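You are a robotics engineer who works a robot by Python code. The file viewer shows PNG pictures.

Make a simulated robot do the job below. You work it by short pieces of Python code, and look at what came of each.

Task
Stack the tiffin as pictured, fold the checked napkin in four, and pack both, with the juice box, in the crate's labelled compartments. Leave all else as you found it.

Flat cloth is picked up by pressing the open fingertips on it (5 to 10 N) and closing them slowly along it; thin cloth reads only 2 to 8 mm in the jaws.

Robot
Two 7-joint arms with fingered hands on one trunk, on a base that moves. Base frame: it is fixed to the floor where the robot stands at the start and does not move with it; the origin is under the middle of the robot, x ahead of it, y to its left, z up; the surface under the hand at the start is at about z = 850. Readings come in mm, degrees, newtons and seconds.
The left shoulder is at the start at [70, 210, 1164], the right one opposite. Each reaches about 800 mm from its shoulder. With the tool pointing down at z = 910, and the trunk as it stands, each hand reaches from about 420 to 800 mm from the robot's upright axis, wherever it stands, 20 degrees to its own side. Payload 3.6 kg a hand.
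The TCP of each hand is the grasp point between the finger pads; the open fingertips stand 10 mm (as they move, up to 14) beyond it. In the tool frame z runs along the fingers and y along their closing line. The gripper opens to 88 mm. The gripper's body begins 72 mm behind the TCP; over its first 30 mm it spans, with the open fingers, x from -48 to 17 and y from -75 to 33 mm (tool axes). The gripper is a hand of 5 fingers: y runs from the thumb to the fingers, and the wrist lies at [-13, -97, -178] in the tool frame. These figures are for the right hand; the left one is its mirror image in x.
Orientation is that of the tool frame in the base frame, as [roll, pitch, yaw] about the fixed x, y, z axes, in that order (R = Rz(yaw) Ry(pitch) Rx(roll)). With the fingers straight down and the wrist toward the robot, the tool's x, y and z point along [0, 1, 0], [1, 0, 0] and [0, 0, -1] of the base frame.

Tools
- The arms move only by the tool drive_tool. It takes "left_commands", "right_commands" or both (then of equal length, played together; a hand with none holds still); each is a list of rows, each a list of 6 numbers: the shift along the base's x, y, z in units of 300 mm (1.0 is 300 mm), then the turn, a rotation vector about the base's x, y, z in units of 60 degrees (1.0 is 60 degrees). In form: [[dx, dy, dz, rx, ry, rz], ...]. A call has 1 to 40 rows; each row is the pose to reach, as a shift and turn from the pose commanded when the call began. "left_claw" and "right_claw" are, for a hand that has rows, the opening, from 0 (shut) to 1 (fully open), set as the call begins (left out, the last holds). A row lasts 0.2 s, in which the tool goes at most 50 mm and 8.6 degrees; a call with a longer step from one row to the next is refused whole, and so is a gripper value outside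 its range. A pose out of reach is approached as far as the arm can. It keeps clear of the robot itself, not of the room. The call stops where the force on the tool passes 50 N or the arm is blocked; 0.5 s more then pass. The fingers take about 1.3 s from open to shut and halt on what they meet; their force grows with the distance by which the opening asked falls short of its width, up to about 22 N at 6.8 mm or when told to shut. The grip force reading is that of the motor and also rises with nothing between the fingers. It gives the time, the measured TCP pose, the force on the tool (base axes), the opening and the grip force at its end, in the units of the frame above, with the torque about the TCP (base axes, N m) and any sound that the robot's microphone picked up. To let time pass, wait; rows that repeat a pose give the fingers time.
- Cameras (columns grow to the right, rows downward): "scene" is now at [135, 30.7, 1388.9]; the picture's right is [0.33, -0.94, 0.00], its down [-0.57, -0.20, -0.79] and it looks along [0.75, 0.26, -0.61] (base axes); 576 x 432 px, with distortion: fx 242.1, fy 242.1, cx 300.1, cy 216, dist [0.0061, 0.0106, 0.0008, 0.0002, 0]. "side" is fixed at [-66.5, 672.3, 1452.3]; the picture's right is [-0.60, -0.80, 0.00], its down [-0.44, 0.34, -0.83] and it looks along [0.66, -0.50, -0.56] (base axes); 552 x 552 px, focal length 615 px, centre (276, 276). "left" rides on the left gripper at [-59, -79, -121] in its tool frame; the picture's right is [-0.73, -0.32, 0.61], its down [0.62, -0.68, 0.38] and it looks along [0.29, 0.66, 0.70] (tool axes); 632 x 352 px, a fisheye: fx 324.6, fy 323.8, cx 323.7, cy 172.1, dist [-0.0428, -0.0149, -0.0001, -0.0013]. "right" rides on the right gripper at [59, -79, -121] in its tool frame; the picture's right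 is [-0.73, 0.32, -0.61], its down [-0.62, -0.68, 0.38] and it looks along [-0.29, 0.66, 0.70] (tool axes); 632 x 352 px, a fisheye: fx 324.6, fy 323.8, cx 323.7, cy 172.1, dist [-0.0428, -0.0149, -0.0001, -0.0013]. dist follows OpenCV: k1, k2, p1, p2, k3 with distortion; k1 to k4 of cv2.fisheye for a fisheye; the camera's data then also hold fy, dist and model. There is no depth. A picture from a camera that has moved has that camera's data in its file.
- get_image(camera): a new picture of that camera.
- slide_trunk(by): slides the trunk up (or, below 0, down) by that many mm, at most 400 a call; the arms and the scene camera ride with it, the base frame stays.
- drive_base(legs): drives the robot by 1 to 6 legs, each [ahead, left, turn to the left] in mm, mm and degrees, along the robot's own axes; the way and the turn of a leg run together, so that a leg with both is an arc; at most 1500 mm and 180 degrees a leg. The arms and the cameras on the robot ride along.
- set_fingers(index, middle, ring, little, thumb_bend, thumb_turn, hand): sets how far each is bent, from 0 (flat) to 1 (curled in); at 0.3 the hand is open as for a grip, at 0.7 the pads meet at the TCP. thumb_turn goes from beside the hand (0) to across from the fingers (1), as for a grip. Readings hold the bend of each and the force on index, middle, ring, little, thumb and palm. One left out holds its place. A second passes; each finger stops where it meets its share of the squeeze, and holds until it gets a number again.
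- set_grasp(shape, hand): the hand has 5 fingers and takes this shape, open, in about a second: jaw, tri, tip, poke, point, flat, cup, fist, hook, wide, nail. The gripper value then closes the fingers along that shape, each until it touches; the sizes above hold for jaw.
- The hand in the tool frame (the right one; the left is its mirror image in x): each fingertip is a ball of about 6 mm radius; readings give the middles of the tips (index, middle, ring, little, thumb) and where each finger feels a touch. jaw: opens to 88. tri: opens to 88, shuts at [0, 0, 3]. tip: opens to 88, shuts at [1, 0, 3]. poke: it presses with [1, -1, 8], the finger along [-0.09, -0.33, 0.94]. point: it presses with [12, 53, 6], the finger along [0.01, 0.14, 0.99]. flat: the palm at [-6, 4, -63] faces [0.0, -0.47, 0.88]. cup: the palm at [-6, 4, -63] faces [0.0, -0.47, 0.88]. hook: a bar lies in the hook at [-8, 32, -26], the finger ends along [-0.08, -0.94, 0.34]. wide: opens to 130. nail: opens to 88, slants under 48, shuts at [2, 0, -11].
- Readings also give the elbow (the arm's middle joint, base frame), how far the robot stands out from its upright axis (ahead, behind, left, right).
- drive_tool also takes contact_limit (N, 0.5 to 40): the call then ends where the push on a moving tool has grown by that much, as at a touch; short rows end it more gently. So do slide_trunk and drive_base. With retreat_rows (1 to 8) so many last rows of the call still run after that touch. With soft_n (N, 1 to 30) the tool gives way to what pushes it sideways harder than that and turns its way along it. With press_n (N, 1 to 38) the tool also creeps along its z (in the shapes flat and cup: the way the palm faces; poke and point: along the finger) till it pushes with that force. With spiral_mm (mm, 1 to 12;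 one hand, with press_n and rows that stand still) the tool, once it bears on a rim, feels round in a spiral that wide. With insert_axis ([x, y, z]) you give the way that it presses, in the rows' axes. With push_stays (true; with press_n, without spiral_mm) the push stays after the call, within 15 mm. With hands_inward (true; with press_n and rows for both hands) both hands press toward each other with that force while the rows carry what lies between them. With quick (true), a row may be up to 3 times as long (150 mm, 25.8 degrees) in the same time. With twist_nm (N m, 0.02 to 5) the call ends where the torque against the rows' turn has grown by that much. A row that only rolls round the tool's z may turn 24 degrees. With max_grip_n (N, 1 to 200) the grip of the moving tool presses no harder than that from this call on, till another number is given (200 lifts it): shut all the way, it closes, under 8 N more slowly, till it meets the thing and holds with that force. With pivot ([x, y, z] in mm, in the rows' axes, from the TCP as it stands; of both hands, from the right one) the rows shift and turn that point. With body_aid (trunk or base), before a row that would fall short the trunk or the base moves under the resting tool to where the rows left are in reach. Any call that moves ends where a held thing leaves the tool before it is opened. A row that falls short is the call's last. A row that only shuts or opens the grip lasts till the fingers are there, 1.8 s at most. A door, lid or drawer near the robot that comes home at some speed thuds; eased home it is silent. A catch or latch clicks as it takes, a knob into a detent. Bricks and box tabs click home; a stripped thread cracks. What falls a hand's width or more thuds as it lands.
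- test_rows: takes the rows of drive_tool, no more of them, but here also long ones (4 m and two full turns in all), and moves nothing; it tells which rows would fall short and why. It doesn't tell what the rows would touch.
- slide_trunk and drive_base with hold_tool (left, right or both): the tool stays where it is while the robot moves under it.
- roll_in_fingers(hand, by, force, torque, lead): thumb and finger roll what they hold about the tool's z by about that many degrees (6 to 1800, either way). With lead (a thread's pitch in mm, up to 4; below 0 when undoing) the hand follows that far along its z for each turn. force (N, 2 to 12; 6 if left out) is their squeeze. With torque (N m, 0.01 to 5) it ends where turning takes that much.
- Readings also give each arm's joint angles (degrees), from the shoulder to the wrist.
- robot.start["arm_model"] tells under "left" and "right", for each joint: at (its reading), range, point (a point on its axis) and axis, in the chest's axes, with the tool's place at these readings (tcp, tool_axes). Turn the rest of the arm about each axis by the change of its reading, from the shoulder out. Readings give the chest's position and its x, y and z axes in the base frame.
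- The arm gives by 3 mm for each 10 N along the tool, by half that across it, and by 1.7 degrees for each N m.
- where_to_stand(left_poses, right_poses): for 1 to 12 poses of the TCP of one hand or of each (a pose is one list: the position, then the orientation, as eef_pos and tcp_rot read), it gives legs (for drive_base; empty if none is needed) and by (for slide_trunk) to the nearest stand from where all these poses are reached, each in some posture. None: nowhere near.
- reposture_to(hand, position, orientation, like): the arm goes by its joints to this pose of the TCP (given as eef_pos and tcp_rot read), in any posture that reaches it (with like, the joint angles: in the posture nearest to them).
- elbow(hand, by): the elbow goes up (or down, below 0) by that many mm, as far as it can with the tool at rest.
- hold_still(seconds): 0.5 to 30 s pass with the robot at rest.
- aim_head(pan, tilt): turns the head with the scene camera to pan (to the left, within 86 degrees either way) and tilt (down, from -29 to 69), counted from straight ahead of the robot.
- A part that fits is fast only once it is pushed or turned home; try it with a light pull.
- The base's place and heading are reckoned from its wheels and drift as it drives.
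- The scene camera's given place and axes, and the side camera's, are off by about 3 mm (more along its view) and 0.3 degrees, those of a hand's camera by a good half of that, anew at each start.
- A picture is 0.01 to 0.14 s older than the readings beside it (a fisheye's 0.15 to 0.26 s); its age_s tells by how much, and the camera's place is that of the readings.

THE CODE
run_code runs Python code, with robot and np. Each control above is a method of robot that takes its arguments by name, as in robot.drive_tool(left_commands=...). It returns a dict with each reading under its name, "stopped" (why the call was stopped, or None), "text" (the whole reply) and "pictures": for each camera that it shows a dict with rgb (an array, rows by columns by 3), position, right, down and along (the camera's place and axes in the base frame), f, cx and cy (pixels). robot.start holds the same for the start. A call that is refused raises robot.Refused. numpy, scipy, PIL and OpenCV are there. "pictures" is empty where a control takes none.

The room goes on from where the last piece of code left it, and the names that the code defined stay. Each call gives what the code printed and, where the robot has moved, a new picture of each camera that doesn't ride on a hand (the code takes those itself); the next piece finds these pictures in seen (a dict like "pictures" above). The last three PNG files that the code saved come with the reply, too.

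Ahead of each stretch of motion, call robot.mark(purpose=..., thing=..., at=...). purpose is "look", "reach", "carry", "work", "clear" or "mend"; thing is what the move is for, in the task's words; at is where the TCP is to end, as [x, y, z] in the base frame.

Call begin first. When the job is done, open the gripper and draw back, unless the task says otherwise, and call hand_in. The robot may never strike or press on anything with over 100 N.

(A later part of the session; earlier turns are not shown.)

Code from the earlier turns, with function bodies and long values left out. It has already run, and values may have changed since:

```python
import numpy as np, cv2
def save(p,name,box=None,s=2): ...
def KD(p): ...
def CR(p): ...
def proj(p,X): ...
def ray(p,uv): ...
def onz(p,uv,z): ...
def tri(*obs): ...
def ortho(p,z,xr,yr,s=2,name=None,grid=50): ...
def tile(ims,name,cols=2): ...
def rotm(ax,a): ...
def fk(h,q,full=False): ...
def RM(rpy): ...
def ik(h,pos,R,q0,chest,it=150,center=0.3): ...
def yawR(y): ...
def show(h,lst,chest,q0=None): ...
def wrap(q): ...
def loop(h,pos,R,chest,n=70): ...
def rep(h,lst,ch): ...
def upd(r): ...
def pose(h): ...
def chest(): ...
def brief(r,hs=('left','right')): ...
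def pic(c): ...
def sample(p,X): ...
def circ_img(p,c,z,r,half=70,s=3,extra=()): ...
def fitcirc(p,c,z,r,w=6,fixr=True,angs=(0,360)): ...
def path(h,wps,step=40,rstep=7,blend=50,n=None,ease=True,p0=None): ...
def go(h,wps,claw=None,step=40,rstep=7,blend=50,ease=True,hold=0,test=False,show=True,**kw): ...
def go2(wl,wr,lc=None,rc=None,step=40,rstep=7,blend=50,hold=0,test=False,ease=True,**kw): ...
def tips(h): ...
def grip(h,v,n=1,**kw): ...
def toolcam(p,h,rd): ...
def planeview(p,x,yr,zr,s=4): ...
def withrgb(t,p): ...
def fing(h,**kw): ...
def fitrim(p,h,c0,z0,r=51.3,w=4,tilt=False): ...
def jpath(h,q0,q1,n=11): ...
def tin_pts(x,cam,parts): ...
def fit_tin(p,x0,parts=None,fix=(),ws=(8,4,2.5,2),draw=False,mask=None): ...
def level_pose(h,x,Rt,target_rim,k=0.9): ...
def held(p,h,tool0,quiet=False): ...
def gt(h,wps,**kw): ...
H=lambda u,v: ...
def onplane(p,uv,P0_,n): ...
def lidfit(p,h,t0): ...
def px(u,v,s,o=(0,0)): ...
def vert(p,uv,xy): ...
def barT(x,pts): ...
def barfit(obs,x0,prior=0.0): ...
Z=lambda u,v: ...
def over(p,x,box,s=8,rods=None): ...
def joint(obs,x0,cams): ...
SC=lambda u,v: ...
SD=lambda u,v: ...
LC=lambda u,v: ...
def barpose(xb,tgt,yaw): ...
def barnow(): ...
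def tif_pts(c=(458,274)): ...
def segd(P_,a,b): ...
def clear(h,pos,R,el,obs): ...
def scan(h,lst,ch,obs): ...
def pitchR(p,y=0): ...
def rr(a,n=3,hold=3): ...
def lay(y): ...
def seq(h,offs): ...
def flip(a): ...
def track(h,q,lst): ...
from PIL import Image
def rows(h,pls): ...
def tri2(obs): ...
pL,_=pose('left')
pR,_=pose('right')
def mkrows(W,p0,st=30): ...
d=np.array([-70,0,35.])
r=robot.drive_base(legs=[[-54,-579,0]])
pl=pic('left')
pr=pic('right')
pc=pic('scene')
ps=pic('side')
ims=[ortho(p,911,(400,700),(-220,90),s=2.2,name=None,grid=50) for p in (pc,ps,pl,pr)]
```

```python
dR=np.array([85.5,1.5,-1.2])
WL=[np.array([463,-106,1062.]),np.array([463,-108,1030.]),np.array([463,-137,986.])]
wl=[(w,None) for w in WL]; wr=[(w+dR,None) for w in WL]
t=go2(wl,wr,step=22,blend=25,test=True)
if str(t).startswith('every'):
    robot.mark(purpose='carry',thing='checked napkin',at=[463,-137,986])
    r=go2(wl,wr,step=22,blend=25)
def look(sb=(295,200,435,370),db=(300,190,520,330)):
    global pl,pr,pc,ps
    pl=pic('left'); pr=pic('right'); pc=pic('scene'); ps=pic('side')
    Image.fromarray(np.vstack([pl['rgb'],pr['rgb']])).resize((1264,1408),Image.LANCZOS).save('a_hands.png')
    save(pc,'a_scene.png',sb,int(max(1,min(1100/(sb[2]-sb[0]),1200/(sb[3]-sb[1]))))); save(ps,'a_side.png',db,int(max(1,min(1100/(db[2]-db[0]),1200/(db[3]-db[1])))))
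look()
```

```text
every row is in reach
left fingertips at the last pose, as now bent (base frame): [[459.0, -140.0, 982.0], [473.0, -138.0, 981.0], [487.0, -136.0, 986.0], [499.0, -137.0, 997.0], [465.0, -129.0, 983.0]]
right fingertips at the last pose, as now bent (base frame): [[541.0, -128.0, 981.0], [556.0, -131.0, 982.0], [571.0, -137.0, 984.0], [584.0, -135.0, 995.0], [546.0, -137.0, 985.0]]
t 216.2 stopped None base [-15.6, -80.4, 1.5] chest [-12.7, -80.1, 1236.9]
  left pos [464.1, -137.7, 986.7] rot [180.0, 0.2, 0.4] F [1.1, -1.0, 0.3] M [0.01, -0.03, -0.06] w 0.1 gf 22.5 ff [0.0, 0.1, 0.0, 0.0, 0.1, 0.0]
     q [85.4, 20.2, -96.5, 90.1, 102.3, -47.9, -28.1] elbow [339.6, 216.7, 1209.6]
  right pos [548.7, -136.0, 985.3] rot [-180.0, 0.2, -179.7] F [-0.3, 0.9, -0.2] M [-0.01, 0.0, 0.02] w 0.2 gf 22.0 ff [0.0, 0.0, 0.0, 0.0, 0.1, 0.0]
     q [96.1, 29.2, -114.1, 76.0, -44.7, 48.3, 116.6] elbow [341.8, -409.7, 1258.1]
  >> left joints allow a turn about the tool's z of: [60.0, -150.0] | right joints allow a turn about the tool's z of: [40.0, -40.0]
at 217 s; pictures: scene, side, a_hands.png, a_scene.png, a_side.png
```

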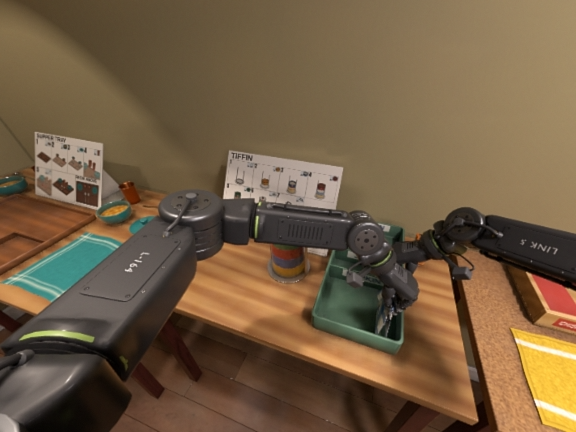

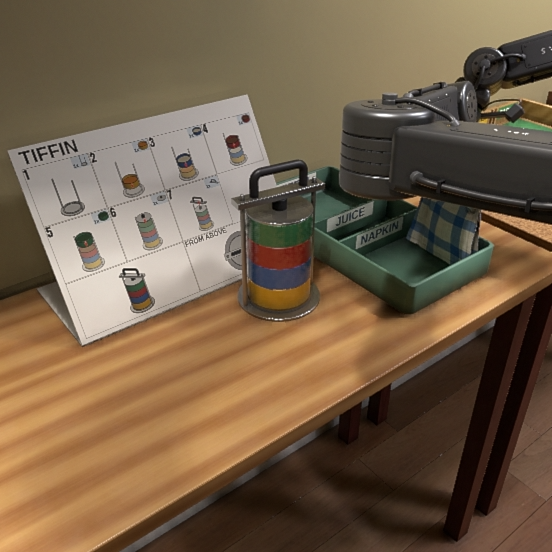

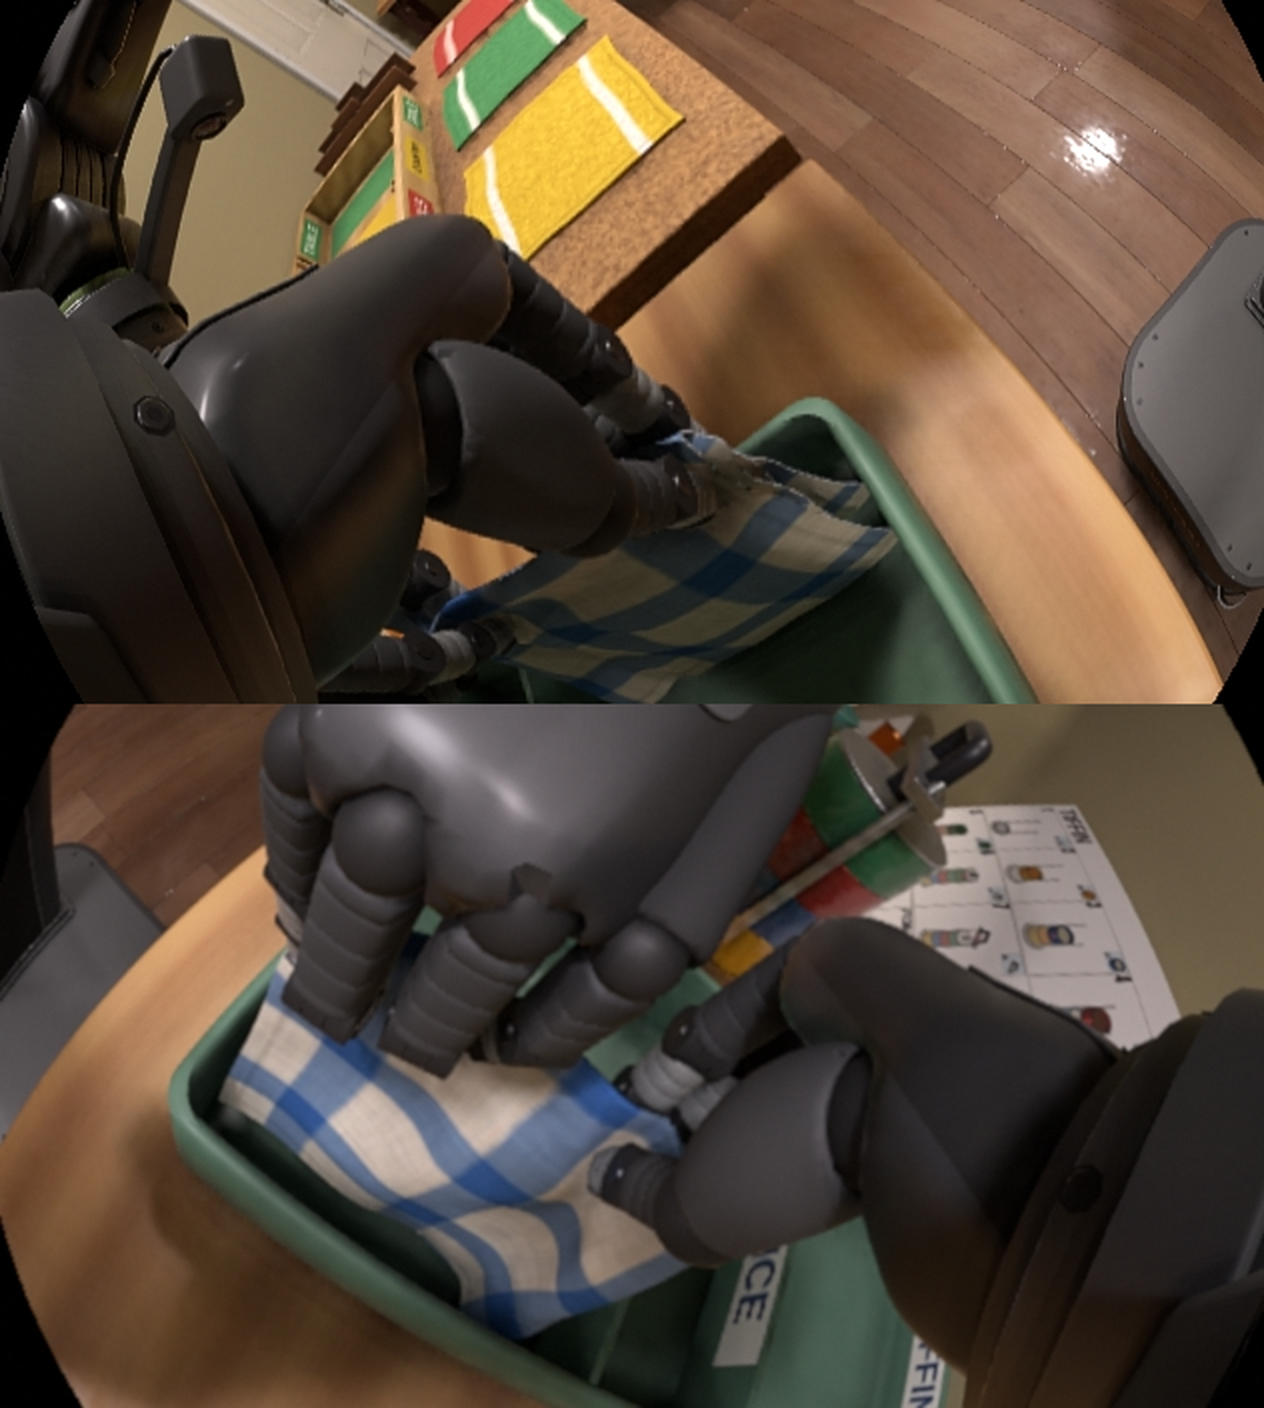

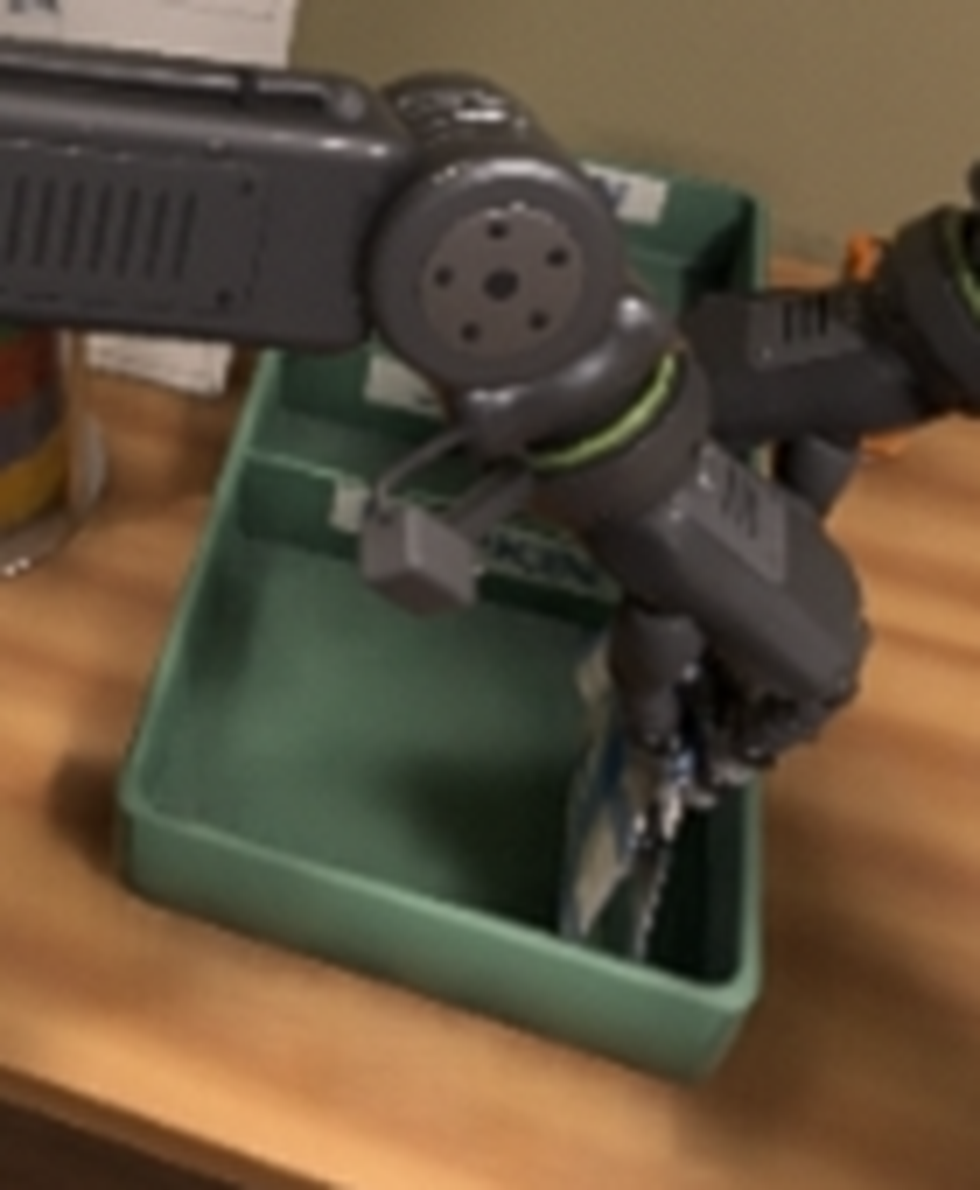

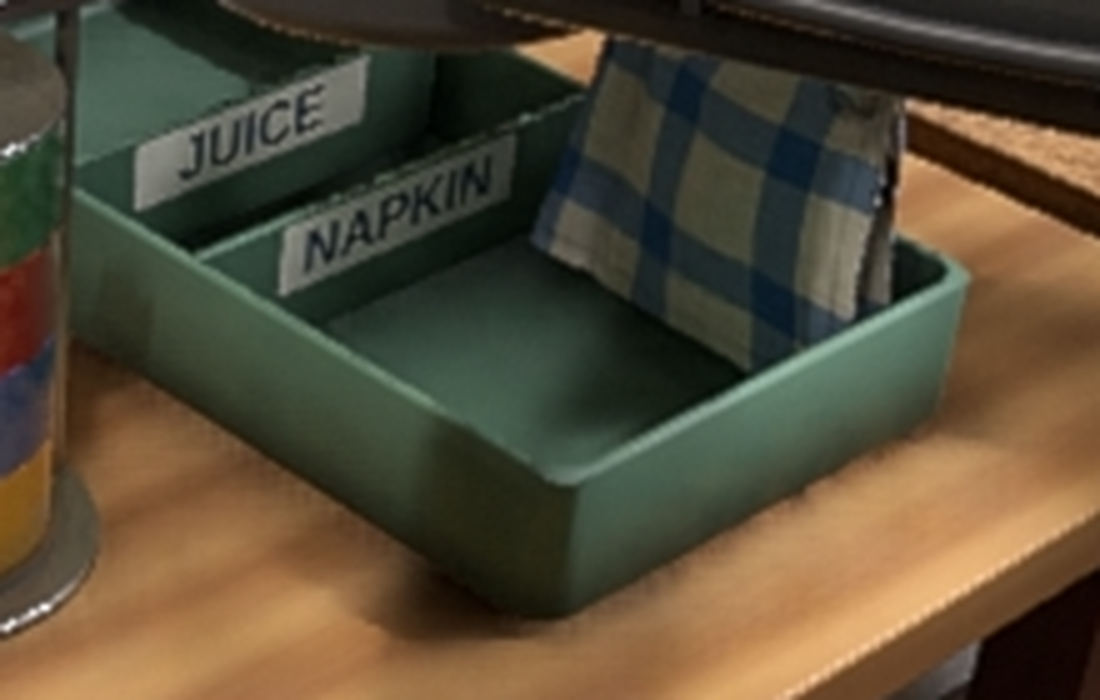

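```python
for uv in [(530,243),(600,280),(665,322),(745,370)]:
    u=(300+uv[0]/5,190+uv[1]/5)
    print(uv,[np.round(onz(ps,u,z)[0],0) for z in (853,858,865)])
for uv in [(897,540),(850,585),(760,645),(680,680),(660,700)]:
    print(uv,[np.round(onz(pl,(uv[0]/2,uv[1]/2),z)[0],0) for z in (853,858,865)])
for uv in [(220,1100),(300,1158),(345,1195),(390,1215),(430,1240),(462,1290)]:
    print(uv,[np.round(onz(pr,(uv[0]/2,(uv[1]-704)/2),z)[0],0) for z in (853,858,865)])
ims=[ortho(p,911,(400,700),(-220,90),s=2.2,name=None,grid=50) for p in (pc,ps,pl,pr)]
tile(ims,'a_o.png',2)
```

```text
(530, 243) [array([ 600., -150.,  853.]), array([ 595., -143.,  858.]), array([ 587., -133.,  865.])]
(600, 280) [array([ 565., -150.,  853.]), array([ 560., -143.,  858.]), array([ 552., -134.,  865.])]
(665, 322) [array([ 530., -146.,  853.]), array([ 525., -140.,  858.]), array([ 518., -130.,  865.])]
(745, 370) [array([ 490., -144.,  853.]), array([ 486., -137.,  858.]), array([ 479., -128.,  865.])]
(897, 540) [array([ 448., -128.,  853.]), array([ 448., -126.,  858.]), array([ 446., -125.,  865.])]
(850, 585) [array([ 474., -123.,  853.]), array([ 473., -122.,  858.]), array([ 471., -120.,  865.])]
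(760, 645) [array([ 522., -120.,  853.]), array([ 520., -119.,  858.]), array([ 516., -117.,  865.])]
(680, 680) [array([ 566., -123.,  853.]), array([ 563., -122.,  858.]), array([ 559., -120.,  865.])]
(660, 700) [array([ 581., -119.,  853.]), array([ 577., -117.,  858.]), array([ 572., -116.,  865.])]
(220, 1100) [array([ 443., -145.,  853.]), array([ 444., -146.,  858.]), array([ 445., -148.,  865.])]
(300, 1158) [array([ 483., -141.,  853.]), array([ 483., -142.,  858.]), array([ 484., -144.,  865.])]
(345, 1195) [array([ 507., -141.,  853.]), array([ 506., -143.,  858.]), array([ 506., -145.,  865.])]
(390, 1215) [array([ 526., -136.,  853.]), array([ 526., -138.,  858.]), array([ 525., -140.,  865.])]
(430, 1240) [array([ 546., -135.,  853.]), array([ 545., -137.,  858.]), array([ 543., -139.,  865.])]
(462, 1290) [array([ 568., -146.,  853.]), array([ 566., -147.,  858.]), array([ 564., -149.,  865.])]
at 217 s; pictures: a_o.png
```

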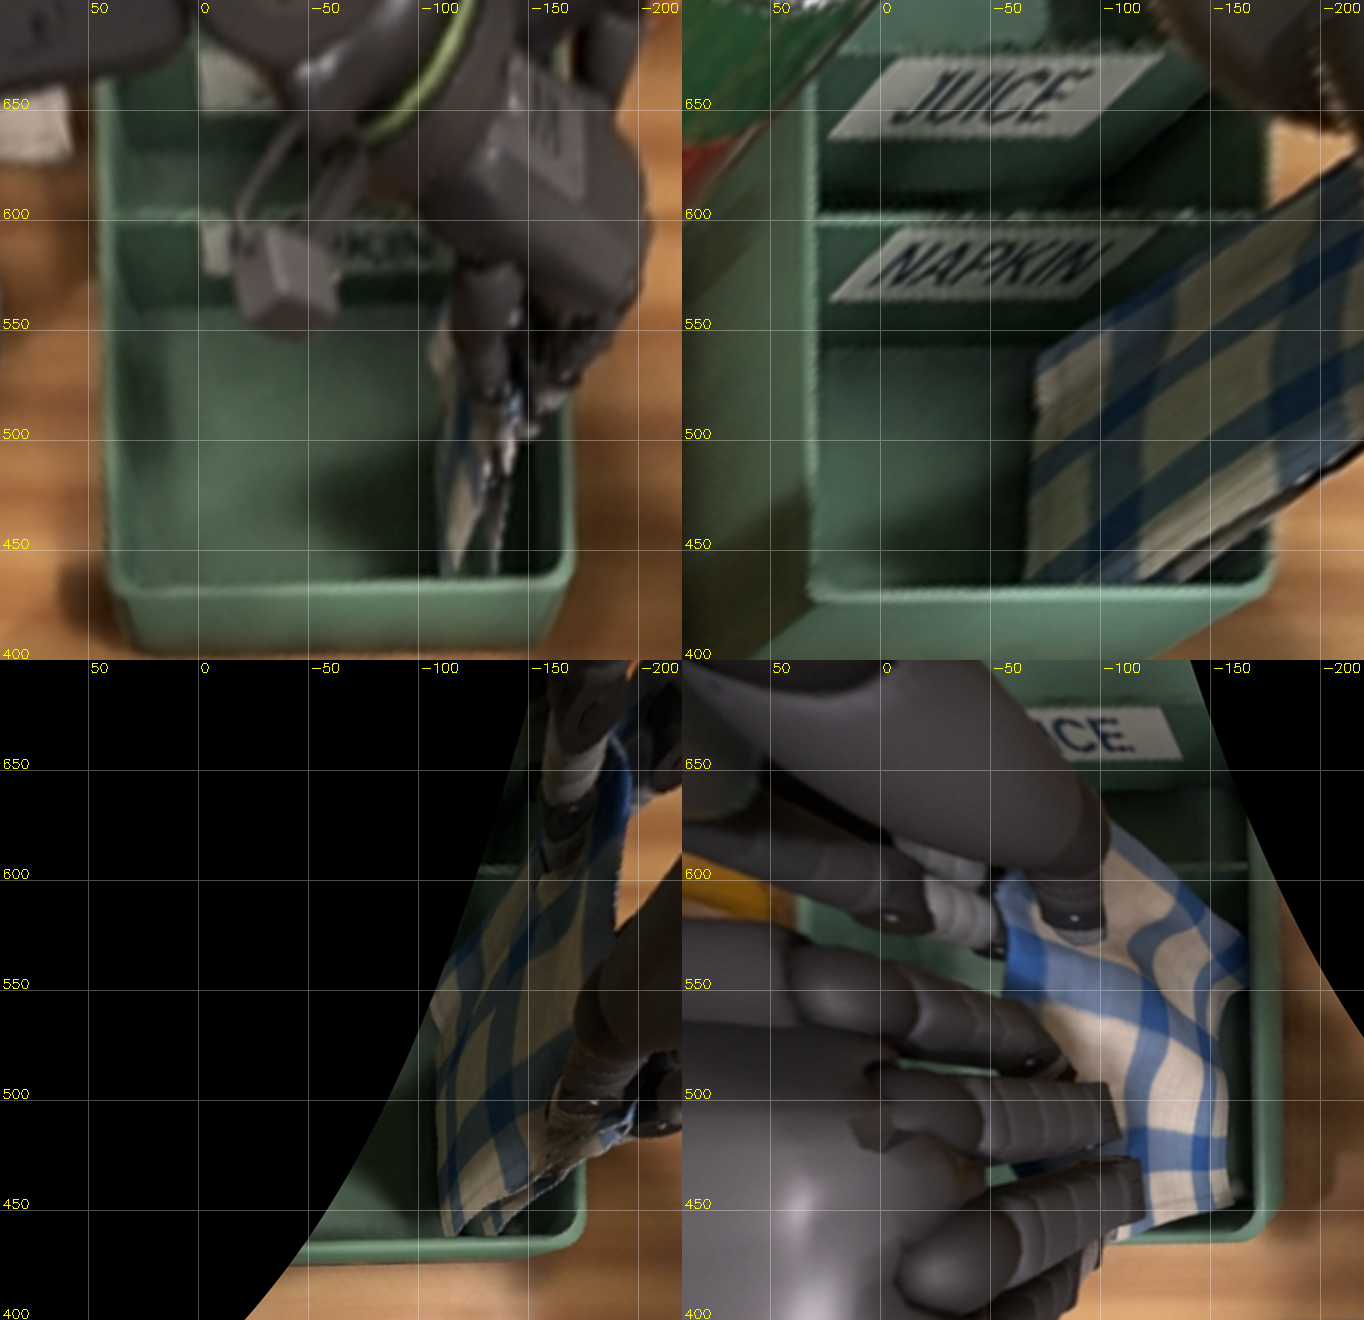

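```python
WL=[np.array([464,-145,972.]),np.array([463.5,-118,964.]),np.array([463,-98,951.]),np.array([462.5,-62,918.])]
wl=[(w,None) for w in WL]; wr=[(w+dR,None) for w in WL]
t=go2(wl,wr,step=11,blend=8,test=True)
if str(t).startswith('every'):
    robot.mark(purpose='work',thing='checked napkin',at=[462,-20,877])
    r=go2(wl,wr,step=11,blend=8)
look()
```

```text
every row is in reach
left fingertips at the last pose, as now bent (base frame): [[458.0, -64.0, 913.0], [472.0, -62.0, 912.0], [486.0, -60.0, 917.0], [498.0, -61.0, 928.0], [464.0, -53.0, 914.0]]
right fingertips at the last pose, as now bent (base frame): [[540.0, -53.0, 913.0], [555.0, -56.0, 914.0], [570.0, -62.0, 916.0], [583.0, -60.0, 927.0], [546.0, -63.0, 917.0]]
t 219.7 stopped None base [-15.6, -80.4, 1.5] chest [-13.6, -79.7, 1233.3]
  left pos [464.1, -61.3, 915.6] rot [179.9, 0.1, 0.4] F [1.3, 0.2, 0.3] M [0.05, 0.0, 0.01] w 0.1 gf 21.7 ff [0.0, 0.0, 0.0, 0.1, 0.0, 0.2]
     q [78.1, 30.8, -98.5, 92.2, 102.3, -44.6, -39.8] elbow [315.9, 269.6, 1172.2]
  right pos [547.9, -60.4, 916.3] rot [-180.0, 0.1, -179.7] F [-2.0, 0.8, 0.5] M [-0.04, 0.01, 0.01] w 0.2 gf 21.5 ff [0.0, 0.0, 0.0, 0.0, 0.1, 0.0]
     q [87.8, 16.2, -114.3, 65.4, -45.6, 42.6, 117.3] elbow [360.6, -340.8, 1210.5]
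  >> left joints allow a turn about the tool's z of: [70.0, -170.0] | right joints allow a turn about the tool's z of: [30.0, -30.0]
at 220 s; pictures: scene, side, a_hands.png, a_scene.png, a_side.png
```

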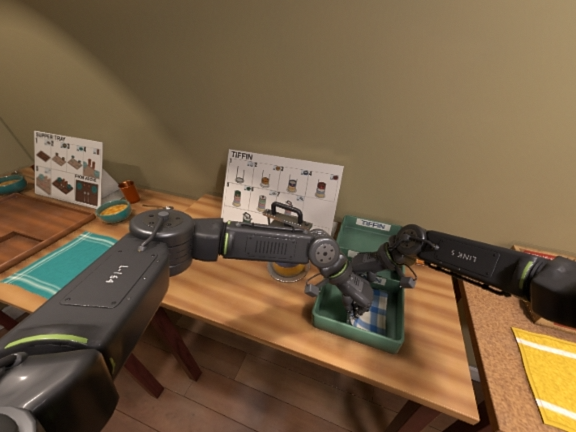

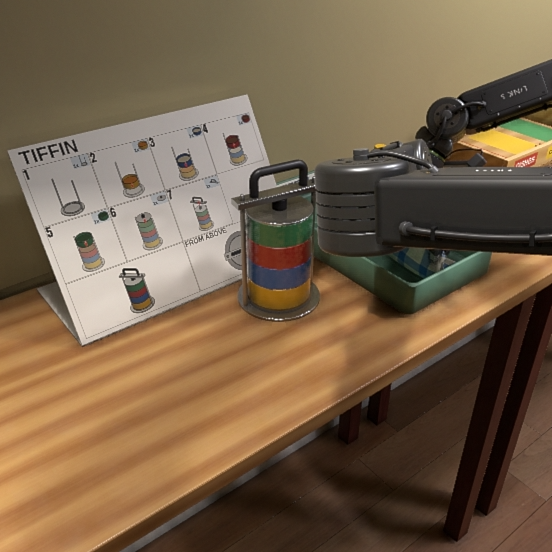

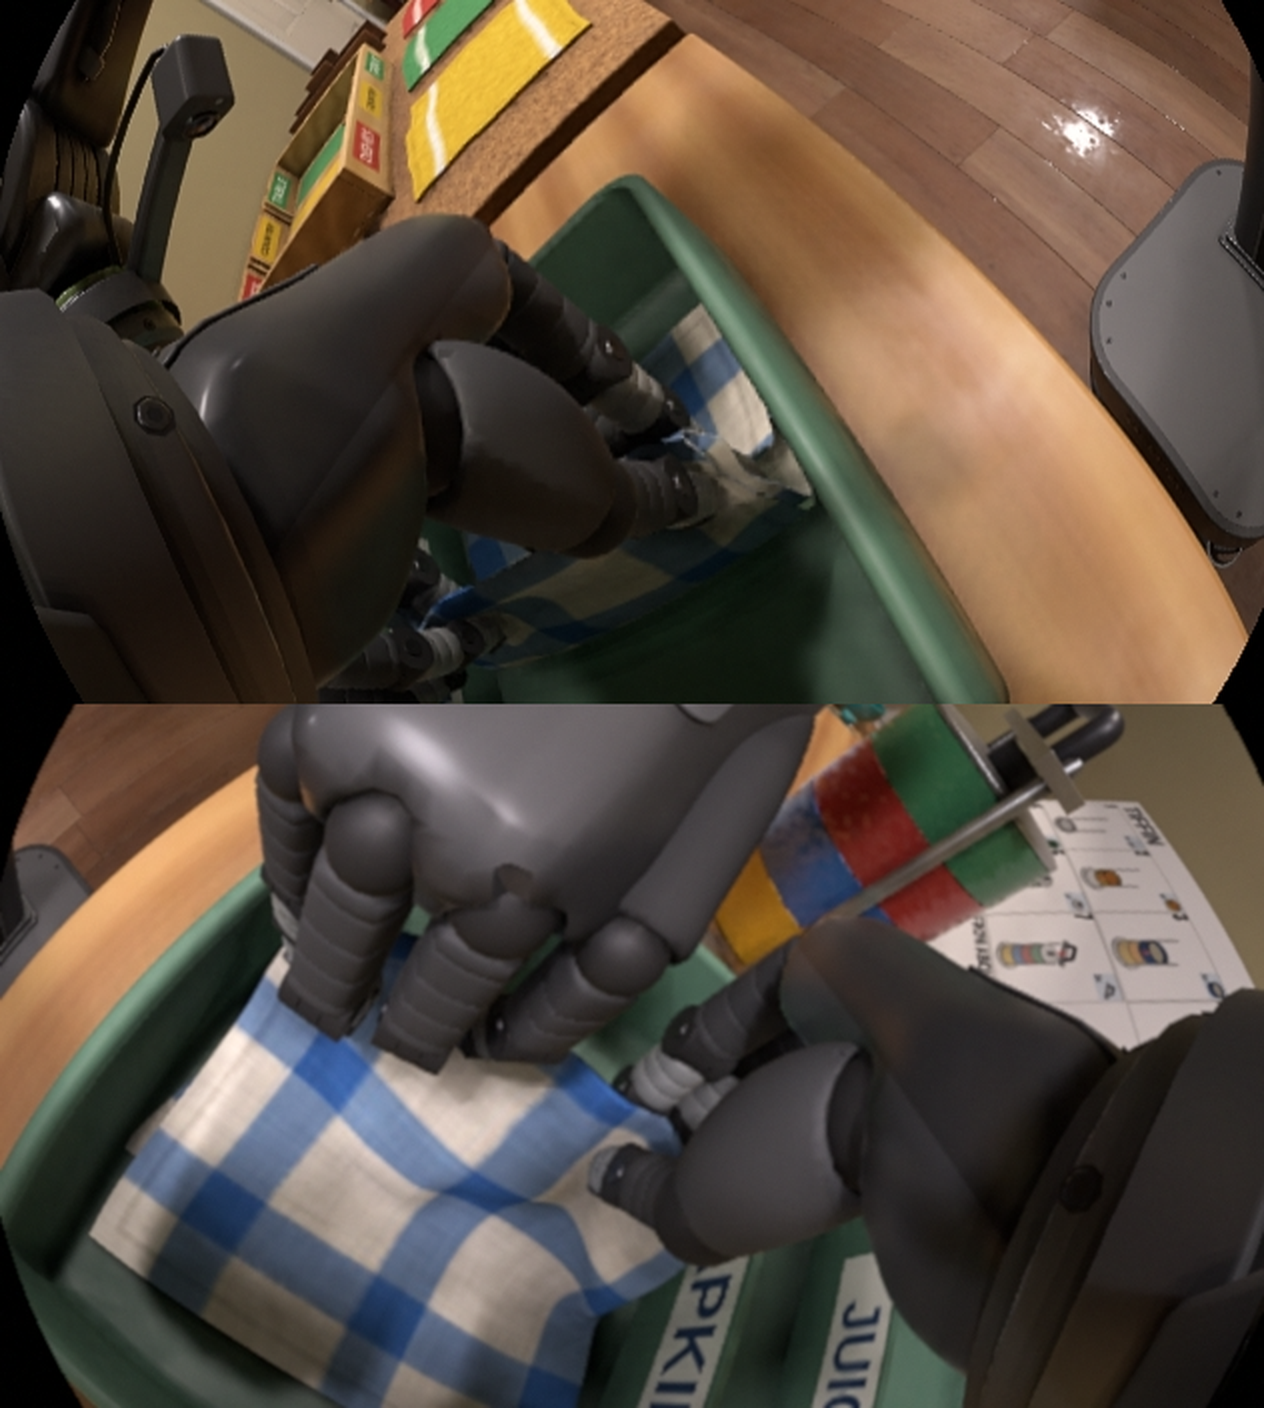

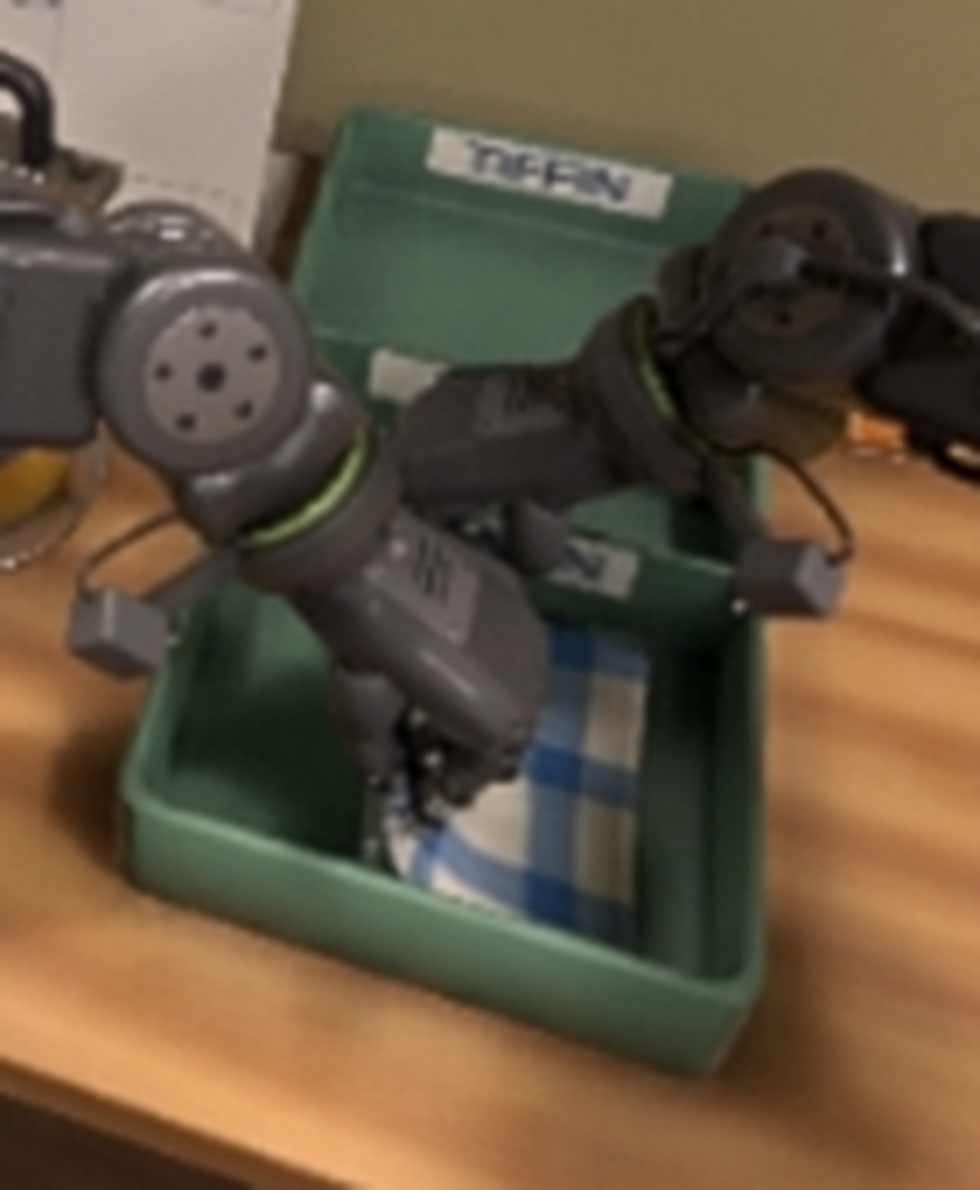

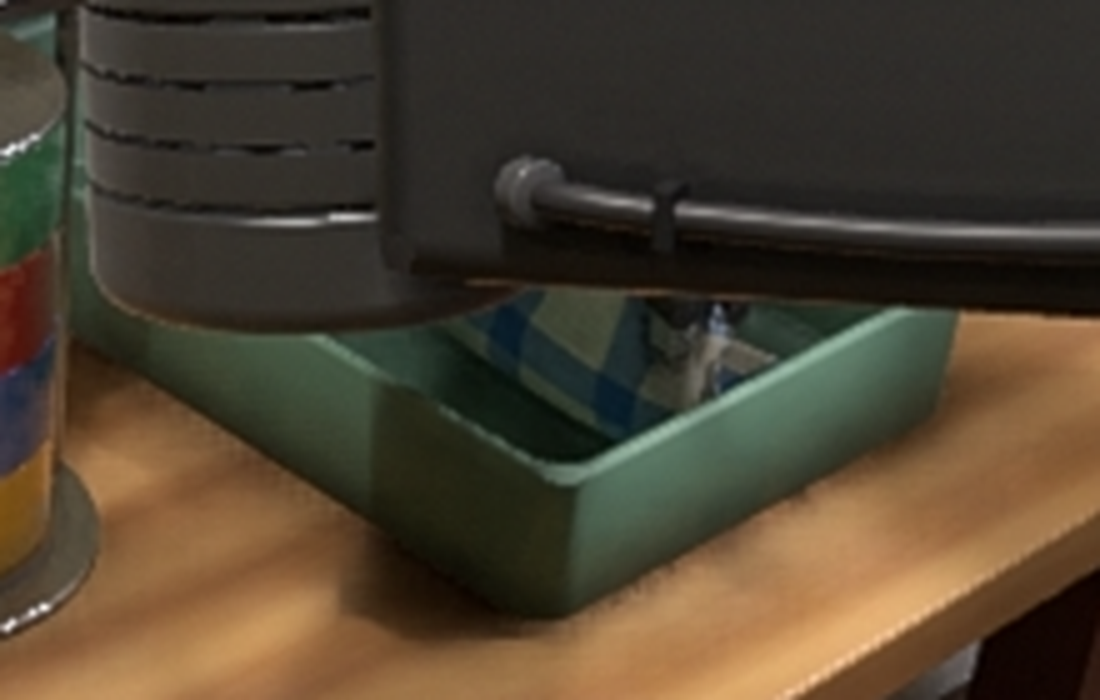

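```python
ims=[ortho(p,858,(420,620),(-175,45),s=3,name=None,grid=50) for p in (pc,pr,pl,ps)]
tile(ims,'a_o.png',2)
save(pr,'a_r.png',(20,100,200,352),5)
save(pl,'a_l.png',(290,120,450,320),6)
```

```text
at 220 s; pictures: a_o.png, a_r.png, a_l.png
```

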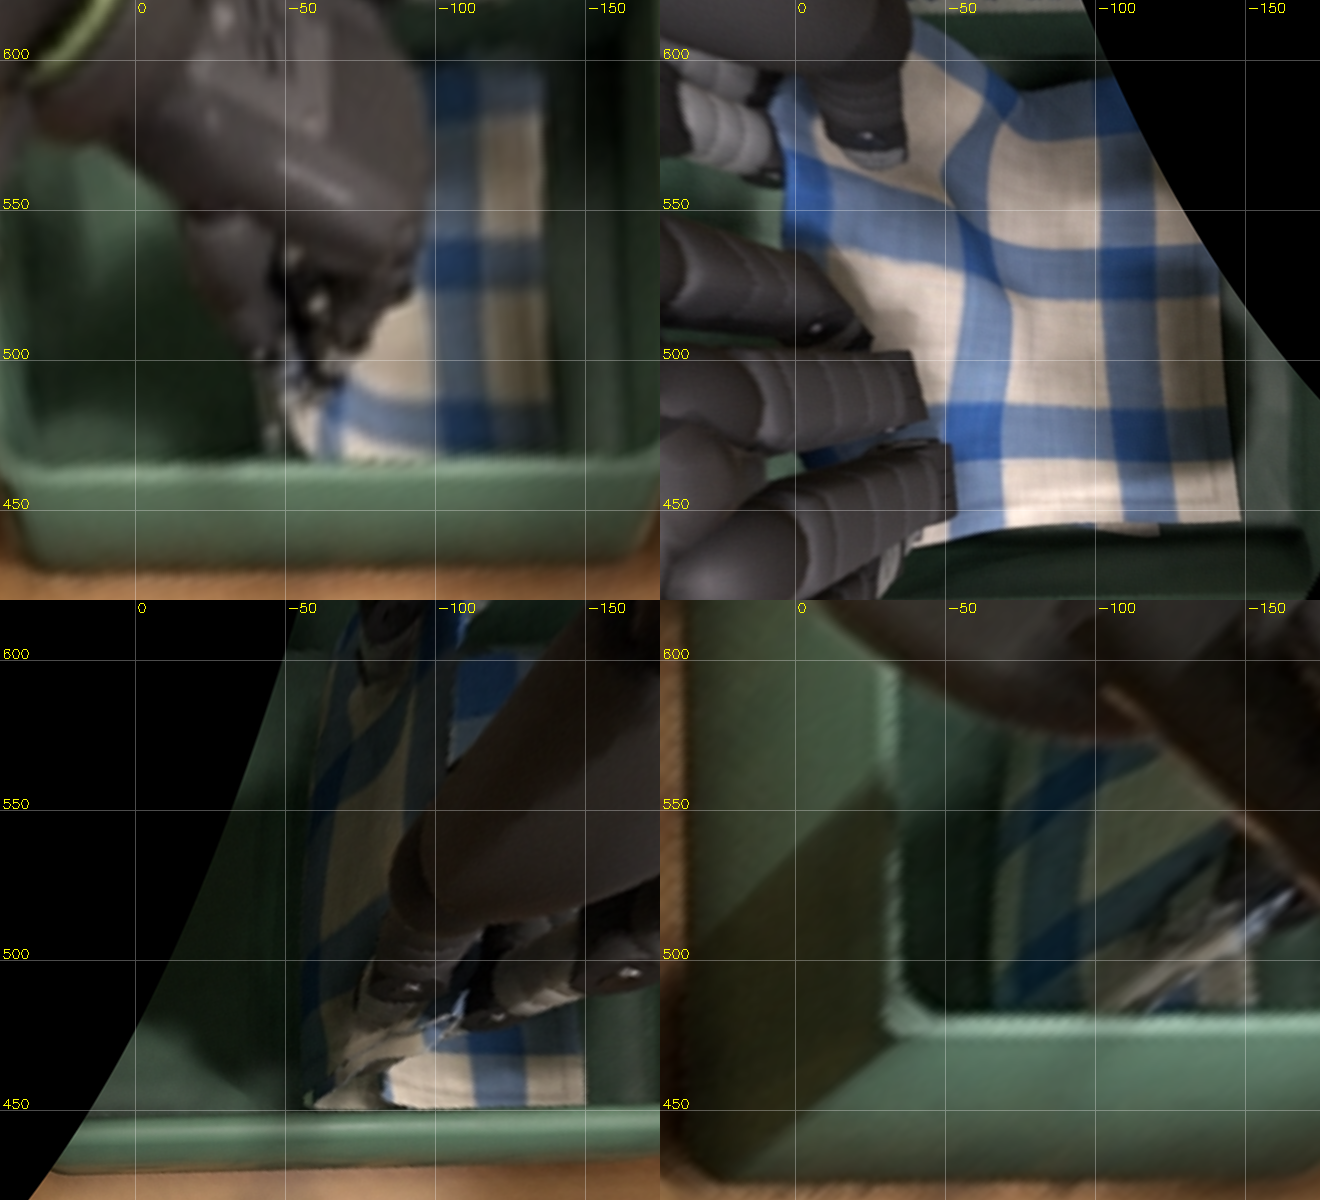

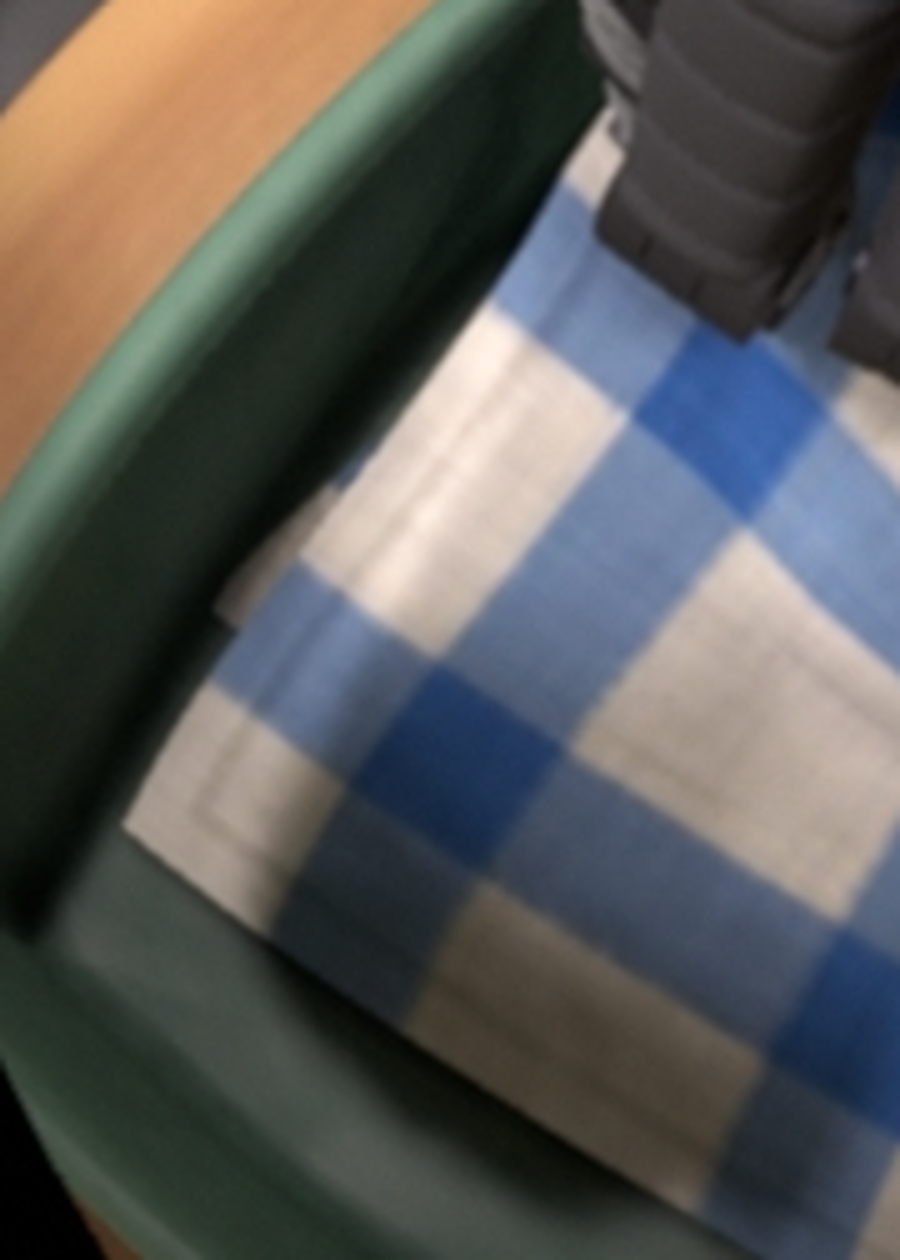

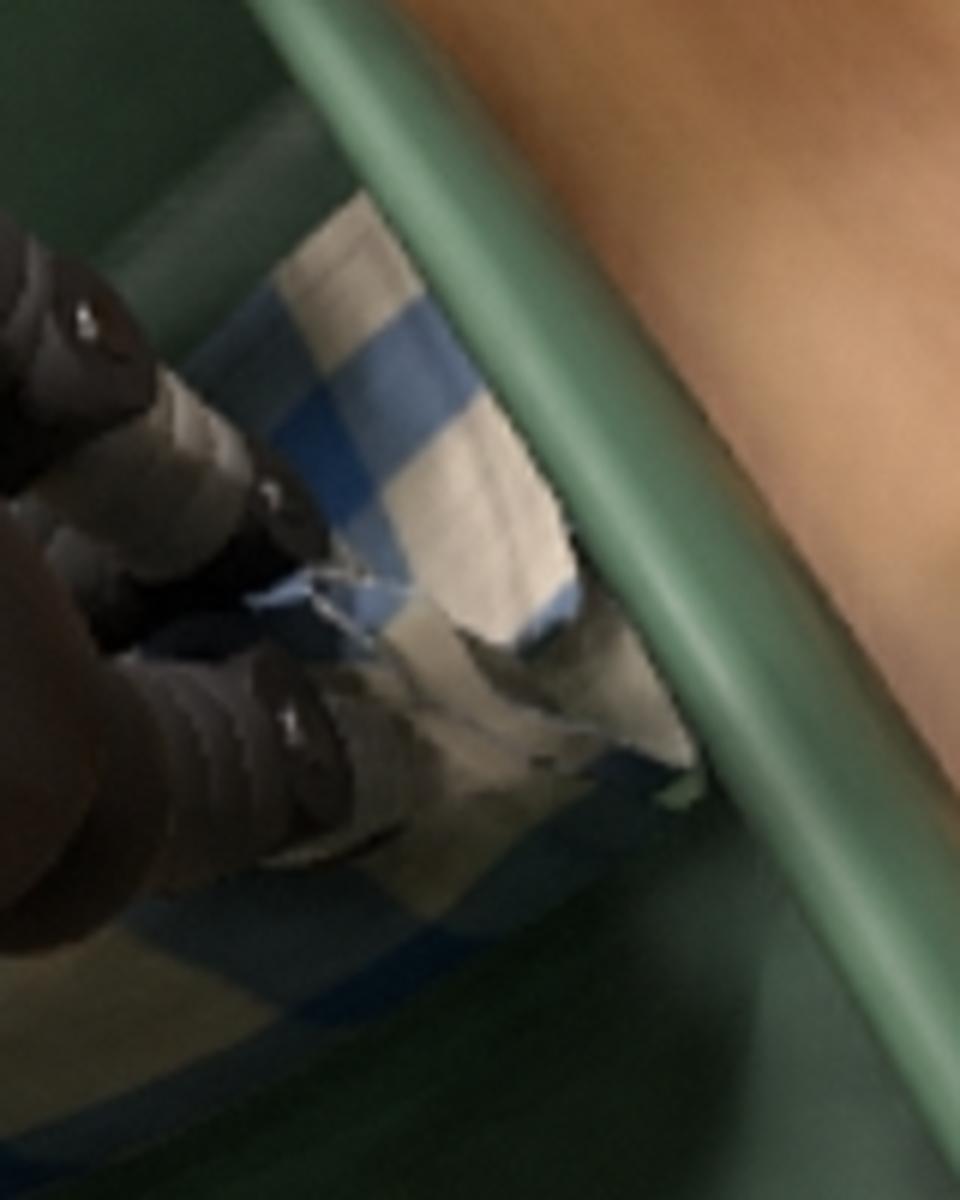

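```python
WL=[np.array([462.5,-36,902.]),np.array([462,-22,888.]),np.array([462,-15,877.])]
wl=[(w,None) for w in WL]; wr=[(w+dR,None) for w in WL]
t=go2(wl,wr,step=9,blend=8,test=True)
if str(t).startswith('every'):
    r=go2(wl,wr,step=9,blend=8,contact_limit=8)
look()
ims=[ortho(p,858,(420,620),(-175,45),s=3,name=None,grid=50) for p in (pc,pr,pl,ps)]
tile(ims,'a_o.png',2)
```

```text
every row is in reach
left fingertips at the last pose, as now bent (base frame): [[455.0, -18.0, 875.0], [469.0, -16.0, 874.0], [483.0, -14.0, 879.0], [495.0, -15.0, 890.0], [461.0, -7.0, 876.0]]
right fingertips at the last pose, as now bent (base frame): [[540.0, -6.0, 872.0], [555.0, -9.0, 873.0], [570.0, -15.0, 875.0], [583.0, -13.0, 886.0], [545.0, -16.0, 876.0]]
t 222.9 stopped None base [-15.6, -80.4, 1.5] chest [-13.2, -79.1, 1232.1]
  left pos [460.4, -15.1, 877.1] rot [179.9, 0.2, 0.4] F [1.9, -0.1, 0.6] M [0.01, -0.03, 0.03] w 0.1 gf 21.8 ff [0.1, 0.0, 0.0, 0.1, 0.0, 0.0]
     q [73.8, 36.2, -99.1, 91.2, 104.4, -43.2, -48.8] elbow [295.1, 297.2, 1152.7]
  right pos [546.4, -12.9, 876.1] rot [-180.0, 0.1, -179.7] F [-1.3, -0.4, -0.1] M [0.02, -0.02, 0.01] w 0.2 gf 21.9 ff [0.1, 0.0, 0.1, 0.1, 0.0, 0.0]
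     q [81.7, 7.0, -113.9, 54.9, -45.7, 41.2, 115.9] elbow [362.7, -294.5, 1176.5]
  >> left joints allow a turn about the tool's z of: [70.0, -20.0] | right joints allow a turn about the tool's z of: [30.0, -20.0]
at 223 s; pictures: scene, side, a_scene.png, a_side.png, a_o.png
```

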